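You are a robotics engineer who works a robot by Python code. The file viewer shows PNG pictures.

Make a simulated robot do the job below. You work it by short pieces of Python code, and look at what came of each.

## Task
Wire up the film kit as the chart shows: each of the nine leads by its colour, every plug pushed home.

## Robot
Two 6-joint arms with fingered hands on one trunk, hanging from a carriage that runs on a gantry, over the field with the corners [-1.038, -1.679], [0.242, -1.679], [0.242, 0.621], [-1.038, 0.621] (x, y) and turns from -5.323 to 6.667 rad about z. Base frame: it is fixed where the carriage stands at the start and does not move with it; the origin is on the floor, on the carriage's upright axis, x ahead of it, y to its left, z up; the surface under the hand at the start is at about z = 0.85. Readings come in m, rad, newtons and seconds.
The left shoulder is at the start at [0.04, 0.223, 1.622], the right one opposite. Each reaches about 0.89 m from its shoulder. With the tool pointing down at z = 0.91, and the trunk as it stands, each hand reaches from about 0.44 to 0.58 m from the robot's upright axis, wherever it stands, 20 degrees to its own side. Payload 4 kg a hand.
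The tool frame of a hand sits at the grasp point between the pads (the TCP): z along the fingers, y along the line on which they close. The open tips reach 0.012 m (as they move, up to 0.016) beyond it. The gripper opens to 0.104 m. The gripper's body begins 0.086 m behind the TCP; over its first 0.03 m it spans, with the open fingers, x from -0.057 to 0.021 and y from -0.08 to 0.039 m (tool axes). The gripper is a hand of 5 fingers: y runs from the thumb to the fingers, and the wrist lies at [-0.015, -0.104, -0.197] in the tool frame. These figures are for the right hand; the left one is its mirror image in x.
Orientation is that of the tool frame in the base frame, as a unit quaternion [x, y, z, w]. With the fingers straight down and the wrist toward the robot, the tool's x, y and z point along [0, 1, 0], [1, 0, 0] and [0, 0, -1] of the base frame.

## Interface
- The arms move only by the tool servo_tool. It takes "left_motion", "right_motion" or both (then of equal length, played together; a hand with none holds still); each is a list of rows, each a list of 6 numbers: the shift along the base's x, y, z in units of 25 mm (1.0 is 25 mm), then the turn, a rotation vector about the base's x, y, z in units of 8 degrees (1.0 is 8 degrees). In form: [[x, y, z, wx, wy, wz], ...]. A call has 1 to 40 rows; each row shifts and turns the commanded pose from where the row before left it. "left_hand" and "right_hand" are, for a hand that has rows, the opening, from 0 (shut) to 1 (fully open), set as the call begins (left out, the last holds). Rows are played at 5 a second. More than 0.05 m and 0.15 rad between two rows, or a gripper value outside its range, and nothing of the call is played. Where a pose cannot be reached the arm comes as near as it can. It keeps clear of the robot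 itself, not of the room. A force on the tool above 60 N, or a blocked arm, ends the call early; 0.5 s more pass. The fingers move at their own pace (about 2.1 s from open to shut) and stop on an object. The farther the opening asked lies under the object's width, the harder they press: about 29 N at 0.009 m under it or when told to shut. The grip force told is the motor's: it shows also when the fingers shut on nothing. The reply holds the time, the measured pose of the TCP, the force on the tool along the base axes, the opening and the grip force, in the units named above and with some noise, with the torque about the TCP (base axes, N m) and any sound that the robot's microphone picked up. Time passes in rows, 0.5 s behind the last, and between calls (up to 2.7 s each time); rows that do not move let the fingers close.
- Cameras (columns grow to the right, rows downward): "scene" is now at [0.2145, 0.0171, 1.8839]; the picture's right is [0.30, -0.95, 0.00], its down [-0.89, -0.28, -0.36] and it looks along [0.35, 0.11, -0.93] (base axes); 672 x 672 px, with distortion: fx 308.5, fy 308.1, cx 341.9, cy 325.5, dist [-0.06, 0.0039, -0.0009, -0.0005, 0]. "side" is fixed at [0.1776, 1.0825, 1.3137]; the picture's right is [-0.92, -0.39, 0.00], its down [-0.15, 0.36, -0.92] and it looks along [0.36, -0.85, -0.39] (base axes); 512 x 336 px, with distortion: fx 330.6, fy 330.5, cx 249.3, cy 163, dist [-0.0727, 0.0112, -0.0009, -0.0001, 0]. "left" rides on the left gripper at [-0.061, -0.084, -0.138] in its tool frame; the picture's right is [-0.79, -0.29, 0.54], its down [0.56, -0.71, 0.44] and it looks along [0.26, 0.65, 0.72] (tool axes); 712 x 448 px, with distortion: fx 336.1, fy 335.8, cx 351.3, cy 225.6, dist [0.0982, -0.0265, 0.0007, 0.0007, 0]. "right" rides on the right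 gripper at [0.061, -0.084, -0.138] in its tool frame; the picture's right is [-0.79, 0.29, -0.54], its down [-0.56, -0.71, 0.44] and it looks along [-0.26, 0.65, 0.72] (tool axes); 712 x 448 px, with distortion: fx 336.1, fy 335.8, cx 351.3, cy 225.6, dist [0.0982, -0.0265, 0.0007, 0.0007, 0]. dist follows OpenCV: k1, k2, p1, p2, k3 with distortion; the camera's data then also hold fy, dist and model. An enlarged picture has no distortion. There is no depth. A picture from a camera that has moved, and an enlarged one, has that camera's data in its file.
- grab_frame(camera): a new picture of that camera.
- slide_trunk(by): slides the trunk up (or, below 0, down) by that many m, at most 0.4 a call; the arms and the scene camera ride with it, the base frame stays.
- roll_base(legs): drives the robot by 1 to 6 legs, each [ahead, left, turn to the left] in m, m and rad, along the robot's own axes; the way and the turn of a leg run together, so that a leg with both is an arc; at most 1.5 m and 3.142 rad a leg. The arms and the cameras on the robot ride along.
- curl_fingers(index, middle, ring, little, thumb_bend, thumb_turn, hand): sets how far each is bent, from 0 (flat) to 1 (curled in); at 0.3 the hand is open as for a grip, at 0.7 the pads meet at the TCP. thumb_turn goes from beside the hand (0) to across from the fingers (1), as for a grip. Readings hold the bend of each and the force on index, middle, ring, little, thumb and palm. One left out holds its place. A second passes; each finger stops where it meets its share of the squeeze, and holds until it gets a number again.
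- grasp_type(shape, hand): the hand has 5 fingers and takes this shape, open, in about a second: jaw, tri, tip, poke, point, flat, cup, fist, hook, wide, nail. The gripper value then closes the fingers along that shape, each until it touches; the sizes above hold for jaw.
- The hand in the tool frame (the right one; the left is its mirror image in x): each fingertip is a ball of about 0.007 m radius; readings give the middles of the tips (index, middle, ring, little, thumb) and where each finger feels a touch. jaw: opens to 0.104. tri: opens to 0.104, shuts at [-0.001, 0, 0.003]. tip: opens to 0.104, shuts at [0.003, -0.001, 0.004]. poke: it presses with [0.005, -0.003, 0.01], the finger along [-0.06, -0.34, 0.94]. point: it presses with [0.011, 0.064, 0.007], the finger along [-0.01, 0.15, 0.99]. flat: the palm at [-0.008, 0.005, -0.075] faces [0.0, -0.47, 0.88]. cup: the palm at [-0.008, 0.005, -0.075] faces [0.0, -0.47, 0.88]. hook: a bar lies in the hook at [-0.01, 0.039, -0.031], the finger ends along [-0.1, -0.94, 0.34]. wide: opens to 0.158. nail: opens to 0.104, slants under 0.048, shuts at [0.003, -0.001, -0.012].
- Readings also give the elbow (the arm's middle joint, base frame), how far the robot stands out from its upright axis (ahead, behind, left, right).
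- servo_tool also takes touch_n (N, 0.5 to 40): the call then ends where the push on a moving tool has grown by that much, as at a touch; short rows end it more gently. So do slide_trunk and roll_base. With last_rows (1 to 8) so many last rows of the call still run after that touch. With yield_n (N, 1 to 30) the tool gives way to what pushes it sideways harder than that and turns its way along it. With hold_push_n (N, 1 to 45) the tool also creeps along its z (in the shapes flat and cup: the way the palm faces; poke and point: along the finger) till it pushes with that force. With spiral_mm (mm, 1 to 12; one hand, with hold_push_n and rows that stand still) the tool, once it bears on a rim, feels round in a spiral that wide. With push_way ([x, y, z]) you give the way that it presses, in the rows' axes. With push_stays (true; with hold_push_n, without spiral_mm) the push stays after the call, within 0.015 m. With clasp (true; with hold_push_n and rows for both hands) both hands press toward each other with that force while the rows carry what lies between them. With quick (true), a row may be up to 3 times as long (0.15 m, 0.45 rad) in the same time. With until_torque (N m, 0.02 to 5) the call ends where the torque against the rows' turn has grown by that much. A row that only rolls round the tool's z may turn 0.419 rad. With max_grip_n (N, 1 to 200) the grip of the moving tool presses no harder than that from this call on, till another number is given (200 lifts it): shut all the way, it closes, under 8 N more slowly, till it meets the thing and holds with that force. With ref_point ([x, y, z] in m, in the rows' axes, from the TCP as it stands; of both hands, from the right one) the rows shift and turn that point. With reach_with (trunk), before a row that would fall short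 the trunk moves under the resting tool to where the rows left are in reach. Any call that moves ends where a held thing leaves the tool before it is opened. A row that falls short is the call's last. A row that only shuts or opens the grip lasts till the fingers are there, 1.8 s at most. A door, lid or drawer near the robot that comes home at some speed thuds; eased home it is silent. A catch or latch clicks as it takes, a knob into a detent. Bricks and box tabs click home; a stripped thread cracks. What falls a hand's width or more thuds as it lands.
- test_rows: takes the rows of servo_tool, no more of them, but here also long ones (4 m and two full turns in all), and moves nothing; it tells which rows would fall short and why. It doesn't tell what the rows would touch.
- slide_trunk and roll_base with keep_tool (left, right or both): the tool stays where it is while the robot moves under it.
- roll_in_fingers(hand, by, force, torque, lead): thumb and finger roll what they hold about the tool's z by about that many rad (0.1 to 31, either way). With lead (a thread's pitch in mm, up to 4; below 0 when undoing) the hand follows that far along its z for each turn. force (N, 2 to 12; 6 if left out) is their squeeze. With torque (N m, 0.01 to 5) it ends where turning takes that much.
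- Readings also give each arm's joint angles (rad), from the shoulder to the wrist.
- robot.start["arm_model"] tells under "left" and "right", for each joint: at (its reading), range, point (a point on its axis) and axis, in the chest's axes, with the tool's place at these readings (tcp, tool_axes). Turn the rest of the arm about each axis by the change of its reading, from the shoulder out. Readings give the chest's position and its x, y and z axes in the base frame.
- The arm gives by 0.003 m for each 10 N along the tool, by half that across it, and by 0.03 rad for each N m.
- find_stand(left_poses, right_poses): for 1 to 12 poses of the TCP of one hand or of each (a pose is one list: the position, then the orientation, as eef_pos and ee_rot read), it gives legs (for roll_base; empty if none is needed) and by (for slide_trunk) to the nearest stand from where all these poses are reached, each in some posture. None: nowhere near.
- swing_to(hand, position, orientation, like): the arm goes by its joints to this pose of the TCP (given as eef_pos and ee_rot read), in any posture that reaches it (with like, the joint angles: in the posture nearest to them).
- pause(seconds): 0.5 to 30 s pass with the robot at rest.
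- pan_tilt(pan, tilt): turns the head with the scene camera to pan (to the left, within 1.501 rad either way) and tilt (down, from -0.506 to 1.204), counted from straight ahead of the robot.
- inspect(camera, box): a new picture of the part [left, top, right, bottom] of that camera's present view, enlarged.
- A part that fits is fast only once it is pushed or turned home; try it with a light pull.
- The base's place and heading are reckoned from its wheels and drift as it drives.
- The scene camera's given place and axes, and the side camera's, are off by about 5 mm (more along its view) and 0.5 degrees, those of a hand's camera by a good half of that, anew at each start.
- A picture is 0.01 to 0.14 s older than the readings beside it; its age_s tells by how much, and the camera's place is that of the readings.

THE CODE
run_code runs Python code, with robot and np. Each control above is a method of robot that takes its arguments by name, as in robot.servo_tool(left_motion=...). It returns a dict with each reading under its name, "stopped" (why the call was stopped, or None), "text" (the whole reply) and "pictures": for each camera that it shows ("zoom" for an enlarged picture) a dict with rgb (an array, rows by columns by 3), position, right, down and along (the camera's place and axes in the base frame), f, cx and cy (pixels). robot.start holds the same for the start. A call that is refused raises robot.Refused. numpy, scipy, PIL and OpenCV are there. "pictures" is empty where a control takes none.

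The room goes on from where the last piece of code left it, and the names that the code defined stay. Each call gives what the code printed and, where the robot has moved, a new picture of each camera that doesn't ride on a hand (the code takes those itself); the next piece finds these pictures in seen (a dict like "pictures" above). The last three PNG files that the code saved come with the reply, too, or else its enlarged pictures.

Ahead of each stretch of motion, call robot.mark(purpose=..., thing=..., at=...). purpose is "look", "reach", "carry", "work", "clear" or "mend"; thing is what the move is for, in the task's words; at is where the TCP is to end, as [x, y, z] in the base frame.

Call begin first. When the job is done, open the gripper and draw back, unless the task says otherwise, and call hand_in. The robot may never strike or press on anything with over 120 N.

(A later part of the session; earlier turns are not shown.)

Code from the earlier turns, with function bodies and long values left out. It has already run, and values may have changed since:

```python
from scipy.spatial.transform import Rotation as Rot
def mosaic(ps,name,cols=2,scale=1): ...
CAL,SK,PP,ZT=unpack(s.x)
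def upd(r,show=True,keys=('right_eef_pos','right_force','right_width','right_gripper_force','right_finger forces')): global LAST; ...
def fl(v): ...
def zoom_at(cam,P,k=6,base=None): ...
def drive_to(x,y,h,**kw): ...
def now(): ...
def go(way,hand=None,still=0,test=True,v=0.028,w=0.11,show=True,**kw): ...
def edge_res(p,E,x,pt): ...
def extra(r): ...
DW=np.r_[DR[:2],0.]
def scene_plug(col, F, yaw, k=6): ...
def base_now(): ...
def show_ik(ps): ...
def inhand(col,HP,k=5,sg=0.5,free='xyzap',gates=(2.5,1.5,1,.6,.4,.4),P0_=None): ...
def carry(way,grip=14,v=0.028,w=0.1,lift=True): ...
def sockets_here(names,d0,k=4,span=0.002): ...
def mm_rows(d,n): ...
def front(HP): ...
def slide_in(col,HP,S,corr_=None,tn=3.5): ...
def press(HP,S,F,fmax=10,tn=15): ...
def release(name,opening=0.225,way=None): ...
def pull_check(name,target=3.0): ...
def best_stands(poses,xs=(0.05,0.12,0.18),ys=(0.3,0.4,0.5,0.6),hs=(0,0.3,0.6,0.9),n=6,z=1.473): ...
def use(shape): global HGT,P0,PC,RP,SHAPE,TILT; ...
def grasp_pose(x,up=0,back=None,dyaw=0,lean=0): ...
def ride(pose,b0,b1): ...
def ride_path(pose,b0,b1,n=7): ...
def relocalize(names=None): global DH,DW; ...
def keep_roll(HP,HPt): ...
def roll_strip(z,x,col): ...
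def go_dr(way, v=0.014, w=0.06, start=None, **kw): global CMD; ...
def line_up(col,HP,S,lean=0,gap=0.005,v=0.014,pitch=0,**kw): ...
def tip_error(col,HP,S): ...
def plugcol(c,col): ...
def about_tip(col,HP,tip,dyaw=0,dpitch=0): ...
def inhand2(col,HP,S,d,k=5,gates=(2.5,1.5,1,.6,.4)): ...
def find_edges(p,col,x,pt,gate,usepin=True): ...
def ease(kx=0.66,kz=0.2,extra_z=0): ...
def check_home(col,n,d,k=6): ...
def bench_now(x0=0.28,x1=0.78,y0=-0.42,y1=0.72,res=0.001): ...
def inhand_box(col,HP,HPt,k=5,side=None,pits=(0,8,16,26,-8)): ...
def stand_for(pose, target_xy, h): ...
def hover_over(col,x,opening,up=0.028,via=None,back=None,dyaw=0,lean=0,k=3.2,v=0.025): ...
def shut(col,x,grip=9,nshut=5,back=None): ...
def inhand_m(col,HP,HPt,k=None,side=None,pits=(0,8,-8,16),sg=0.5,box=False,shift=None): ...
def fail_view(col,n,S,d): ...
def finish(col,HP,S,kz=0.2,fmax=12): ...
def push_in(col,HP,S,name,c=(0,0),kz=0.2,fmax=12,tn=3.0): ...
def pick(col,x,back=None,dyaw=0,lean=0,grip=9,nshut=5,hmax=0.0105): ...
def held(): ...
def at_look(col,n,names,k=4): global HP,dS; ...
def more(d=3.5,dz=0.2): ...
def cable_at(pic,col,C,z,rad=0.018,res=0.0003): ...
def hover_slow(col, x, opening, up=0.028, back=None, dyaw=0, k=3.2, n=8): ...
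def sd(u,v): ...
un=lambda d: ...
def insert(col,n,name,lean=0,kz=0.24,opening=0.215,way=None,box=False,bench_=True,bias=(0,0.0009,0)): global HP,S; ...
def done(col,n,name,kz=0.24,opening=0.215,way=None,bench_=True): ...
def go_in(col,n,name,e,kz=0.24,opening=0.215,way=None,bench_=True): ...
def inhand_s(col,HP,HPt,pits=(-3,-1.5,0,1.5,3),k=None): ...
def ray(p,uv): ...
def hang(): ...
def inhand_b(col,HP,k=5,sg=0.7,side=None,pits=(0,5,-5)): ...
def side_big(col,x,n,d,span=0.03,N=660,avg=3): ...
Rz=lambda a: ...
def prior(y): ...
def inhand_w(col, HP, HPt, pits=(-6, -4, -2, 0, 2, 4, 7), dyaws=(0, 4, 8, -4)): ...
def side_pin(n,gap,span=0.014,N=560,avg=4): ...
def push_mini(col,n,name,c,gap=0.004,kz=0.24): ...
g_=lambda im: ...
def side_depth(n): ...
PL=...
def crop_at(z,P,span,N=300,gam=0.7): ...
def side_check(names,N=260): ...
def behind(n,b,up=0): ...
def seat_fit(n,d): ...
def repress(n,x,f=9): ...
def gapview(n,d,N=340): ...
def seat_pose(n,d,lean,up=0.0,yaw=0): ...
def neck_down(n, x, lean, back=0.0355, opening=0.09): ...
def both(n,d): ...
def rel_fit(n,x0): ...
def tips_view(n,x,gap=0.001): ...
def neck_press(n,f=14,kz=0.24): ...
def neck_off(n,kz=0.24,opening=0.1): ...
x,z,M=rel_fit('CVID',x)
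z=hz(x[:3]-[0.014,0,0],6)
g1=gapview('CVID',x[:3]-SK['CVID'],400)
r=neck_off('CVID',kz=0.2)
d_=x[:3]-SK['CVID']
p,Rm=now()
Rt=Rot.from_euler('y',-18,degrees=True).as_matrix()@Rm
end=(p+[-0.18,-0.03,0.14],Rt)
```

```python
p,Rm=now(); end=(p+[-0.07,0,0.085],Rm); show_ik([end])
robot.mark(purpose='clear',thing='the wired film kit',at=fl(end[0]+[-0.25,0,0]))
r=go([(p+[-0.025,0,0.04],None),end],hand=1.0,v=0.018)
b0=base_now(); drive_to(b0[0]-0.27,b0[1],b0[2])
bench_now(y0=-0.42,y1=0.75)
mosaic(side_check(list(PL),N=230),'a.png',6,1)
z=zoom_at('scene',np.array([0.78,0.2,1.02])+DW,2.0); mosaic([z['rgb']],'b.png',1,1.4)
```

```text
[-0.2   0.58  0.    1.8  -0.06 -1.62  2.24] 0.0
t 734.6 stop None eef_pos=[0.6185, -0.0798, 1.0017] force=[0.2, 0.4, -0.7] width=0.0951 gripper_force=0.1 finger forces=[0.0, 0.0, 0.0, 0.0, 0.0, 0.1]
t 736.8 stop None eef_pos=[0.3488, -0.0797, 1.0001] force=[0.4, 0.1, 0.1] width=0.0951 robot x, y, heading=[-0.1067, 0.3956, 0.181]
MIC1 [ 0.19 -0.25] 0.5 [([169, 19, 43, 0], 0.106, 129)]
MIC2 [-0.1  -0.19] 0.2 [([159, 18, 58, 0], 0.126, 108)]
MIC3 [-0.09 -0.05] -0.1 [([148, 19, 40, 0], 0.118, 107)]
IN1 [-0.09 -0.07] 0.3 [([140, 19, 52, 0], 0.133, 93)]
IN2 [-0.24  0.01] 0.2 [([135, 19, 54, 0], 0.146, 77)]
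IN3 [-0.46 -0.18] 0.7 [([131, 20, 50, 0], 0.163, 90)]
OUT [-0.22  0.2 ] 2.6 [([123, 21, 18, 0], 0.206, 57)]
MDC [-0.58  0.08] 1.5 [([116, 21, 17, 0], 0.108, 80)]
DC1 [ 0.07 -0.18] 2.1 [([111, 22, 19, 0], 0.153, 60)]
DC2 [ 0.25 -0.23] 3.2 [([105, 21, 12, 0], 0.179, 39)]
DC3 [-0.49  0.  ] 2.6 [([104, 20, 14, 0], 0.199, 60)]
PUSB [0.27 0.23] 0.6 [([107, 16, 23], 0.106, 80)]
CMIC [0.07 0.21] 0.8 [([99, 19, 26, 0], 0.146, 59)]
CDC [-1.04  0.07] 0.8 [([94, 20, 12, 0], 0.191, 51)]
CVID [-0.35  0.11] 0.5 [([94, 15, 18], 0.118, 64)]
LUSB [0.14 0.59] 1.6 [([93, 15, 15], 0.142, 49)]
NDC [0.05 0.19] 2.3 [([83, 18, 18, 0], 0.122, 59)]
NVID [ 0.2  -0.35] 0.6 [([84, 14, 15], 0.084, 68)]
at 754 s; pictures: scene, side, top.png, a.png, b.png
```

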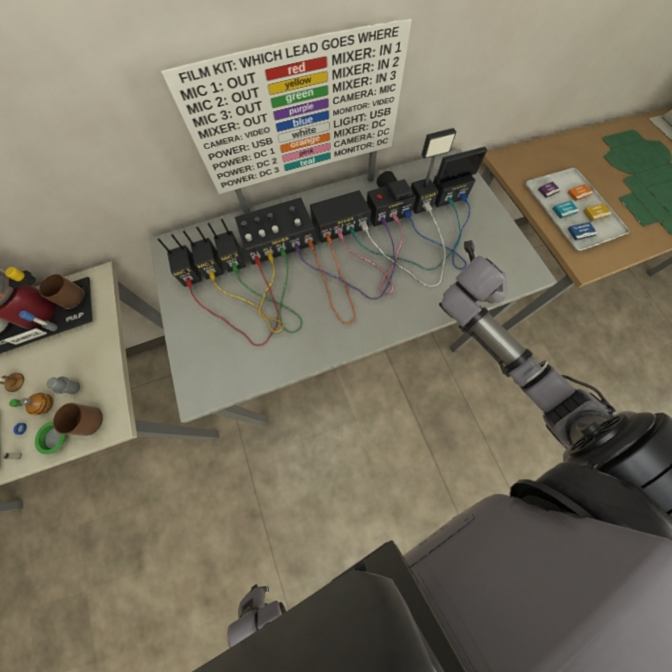

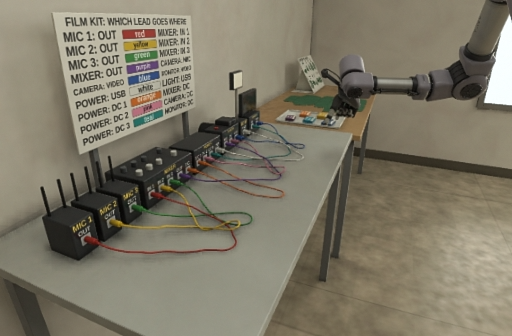

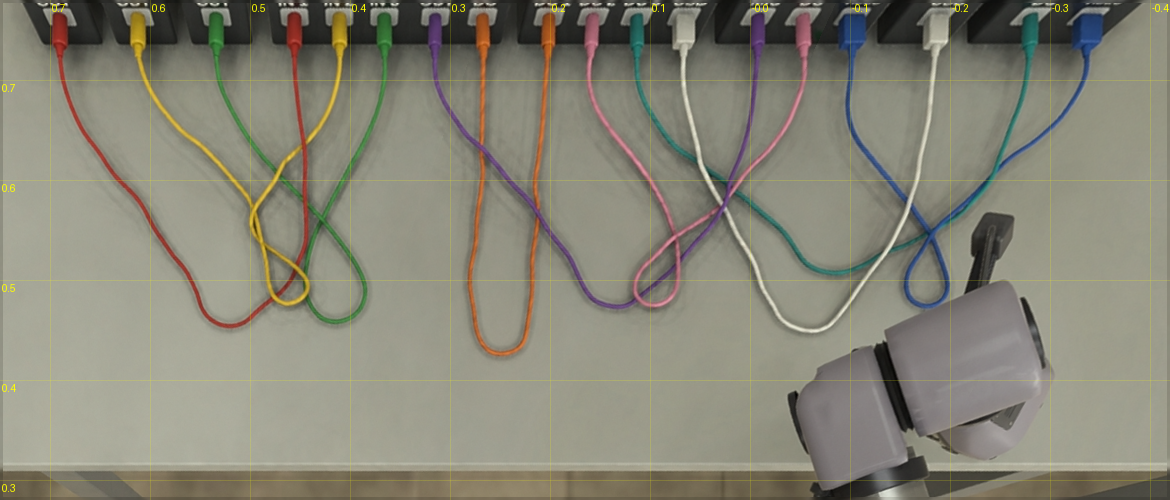

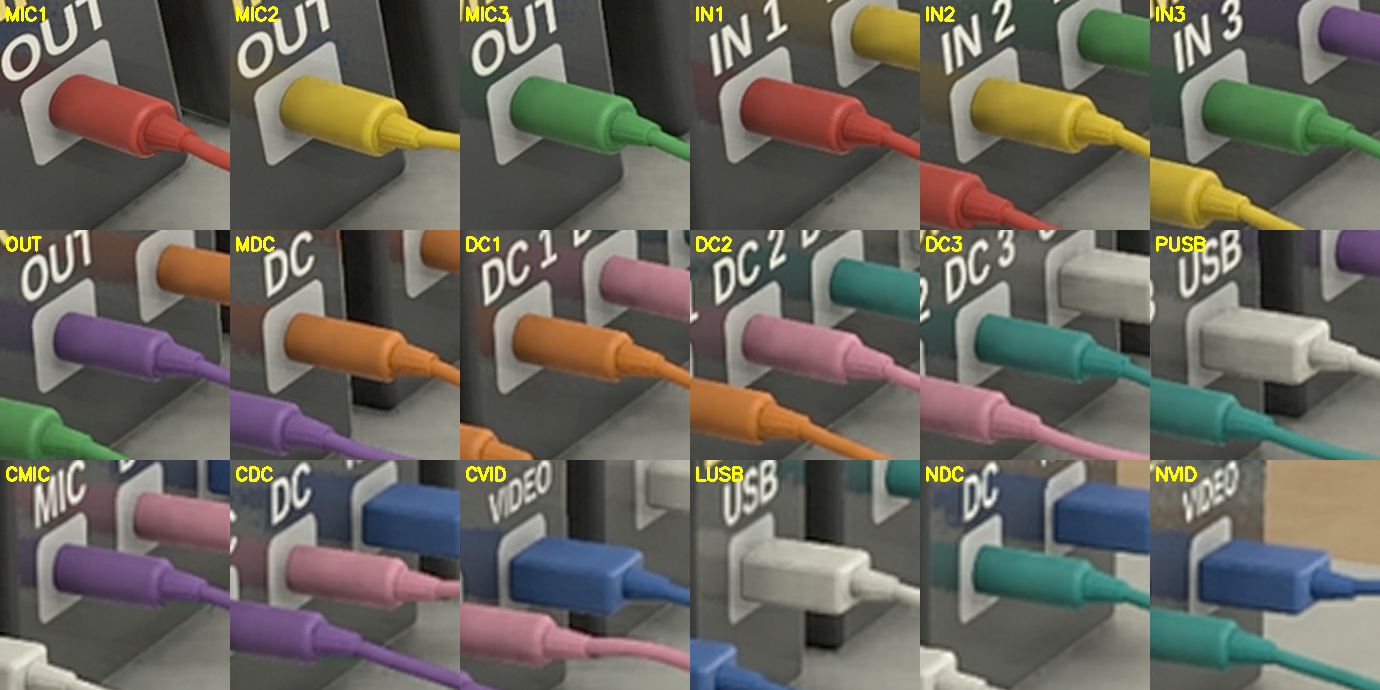

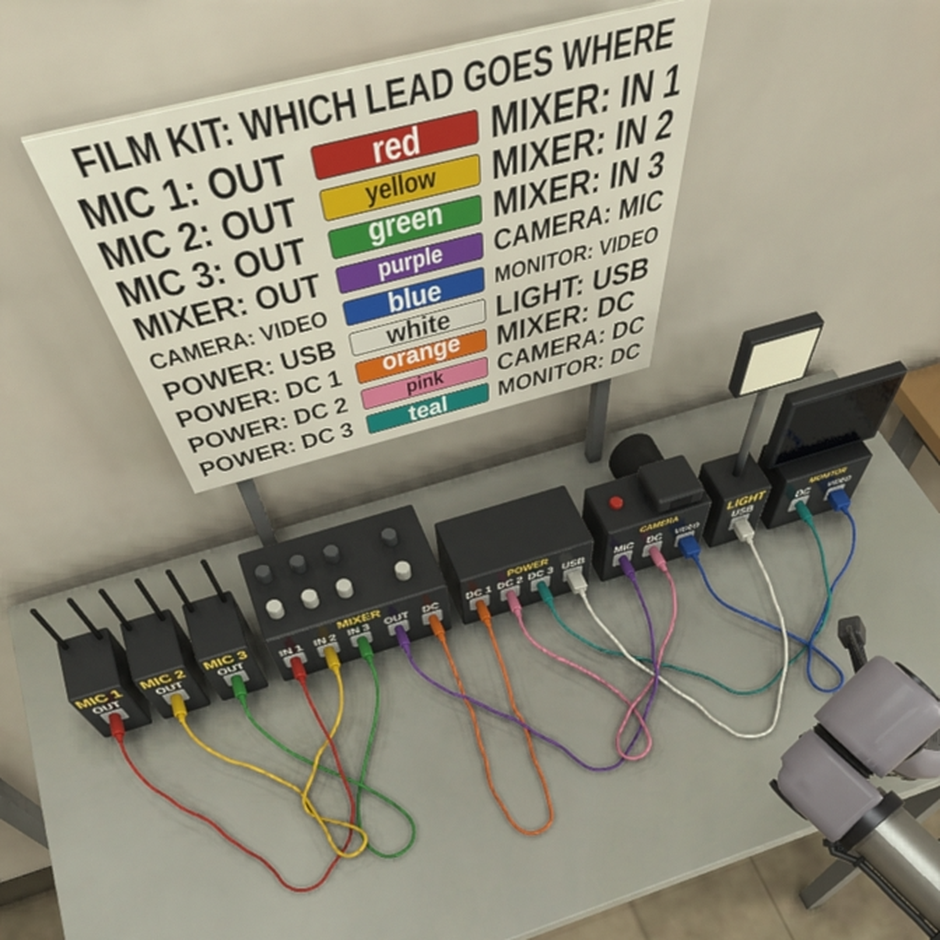

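Request:
hand_in()

```text
Handed in.
```

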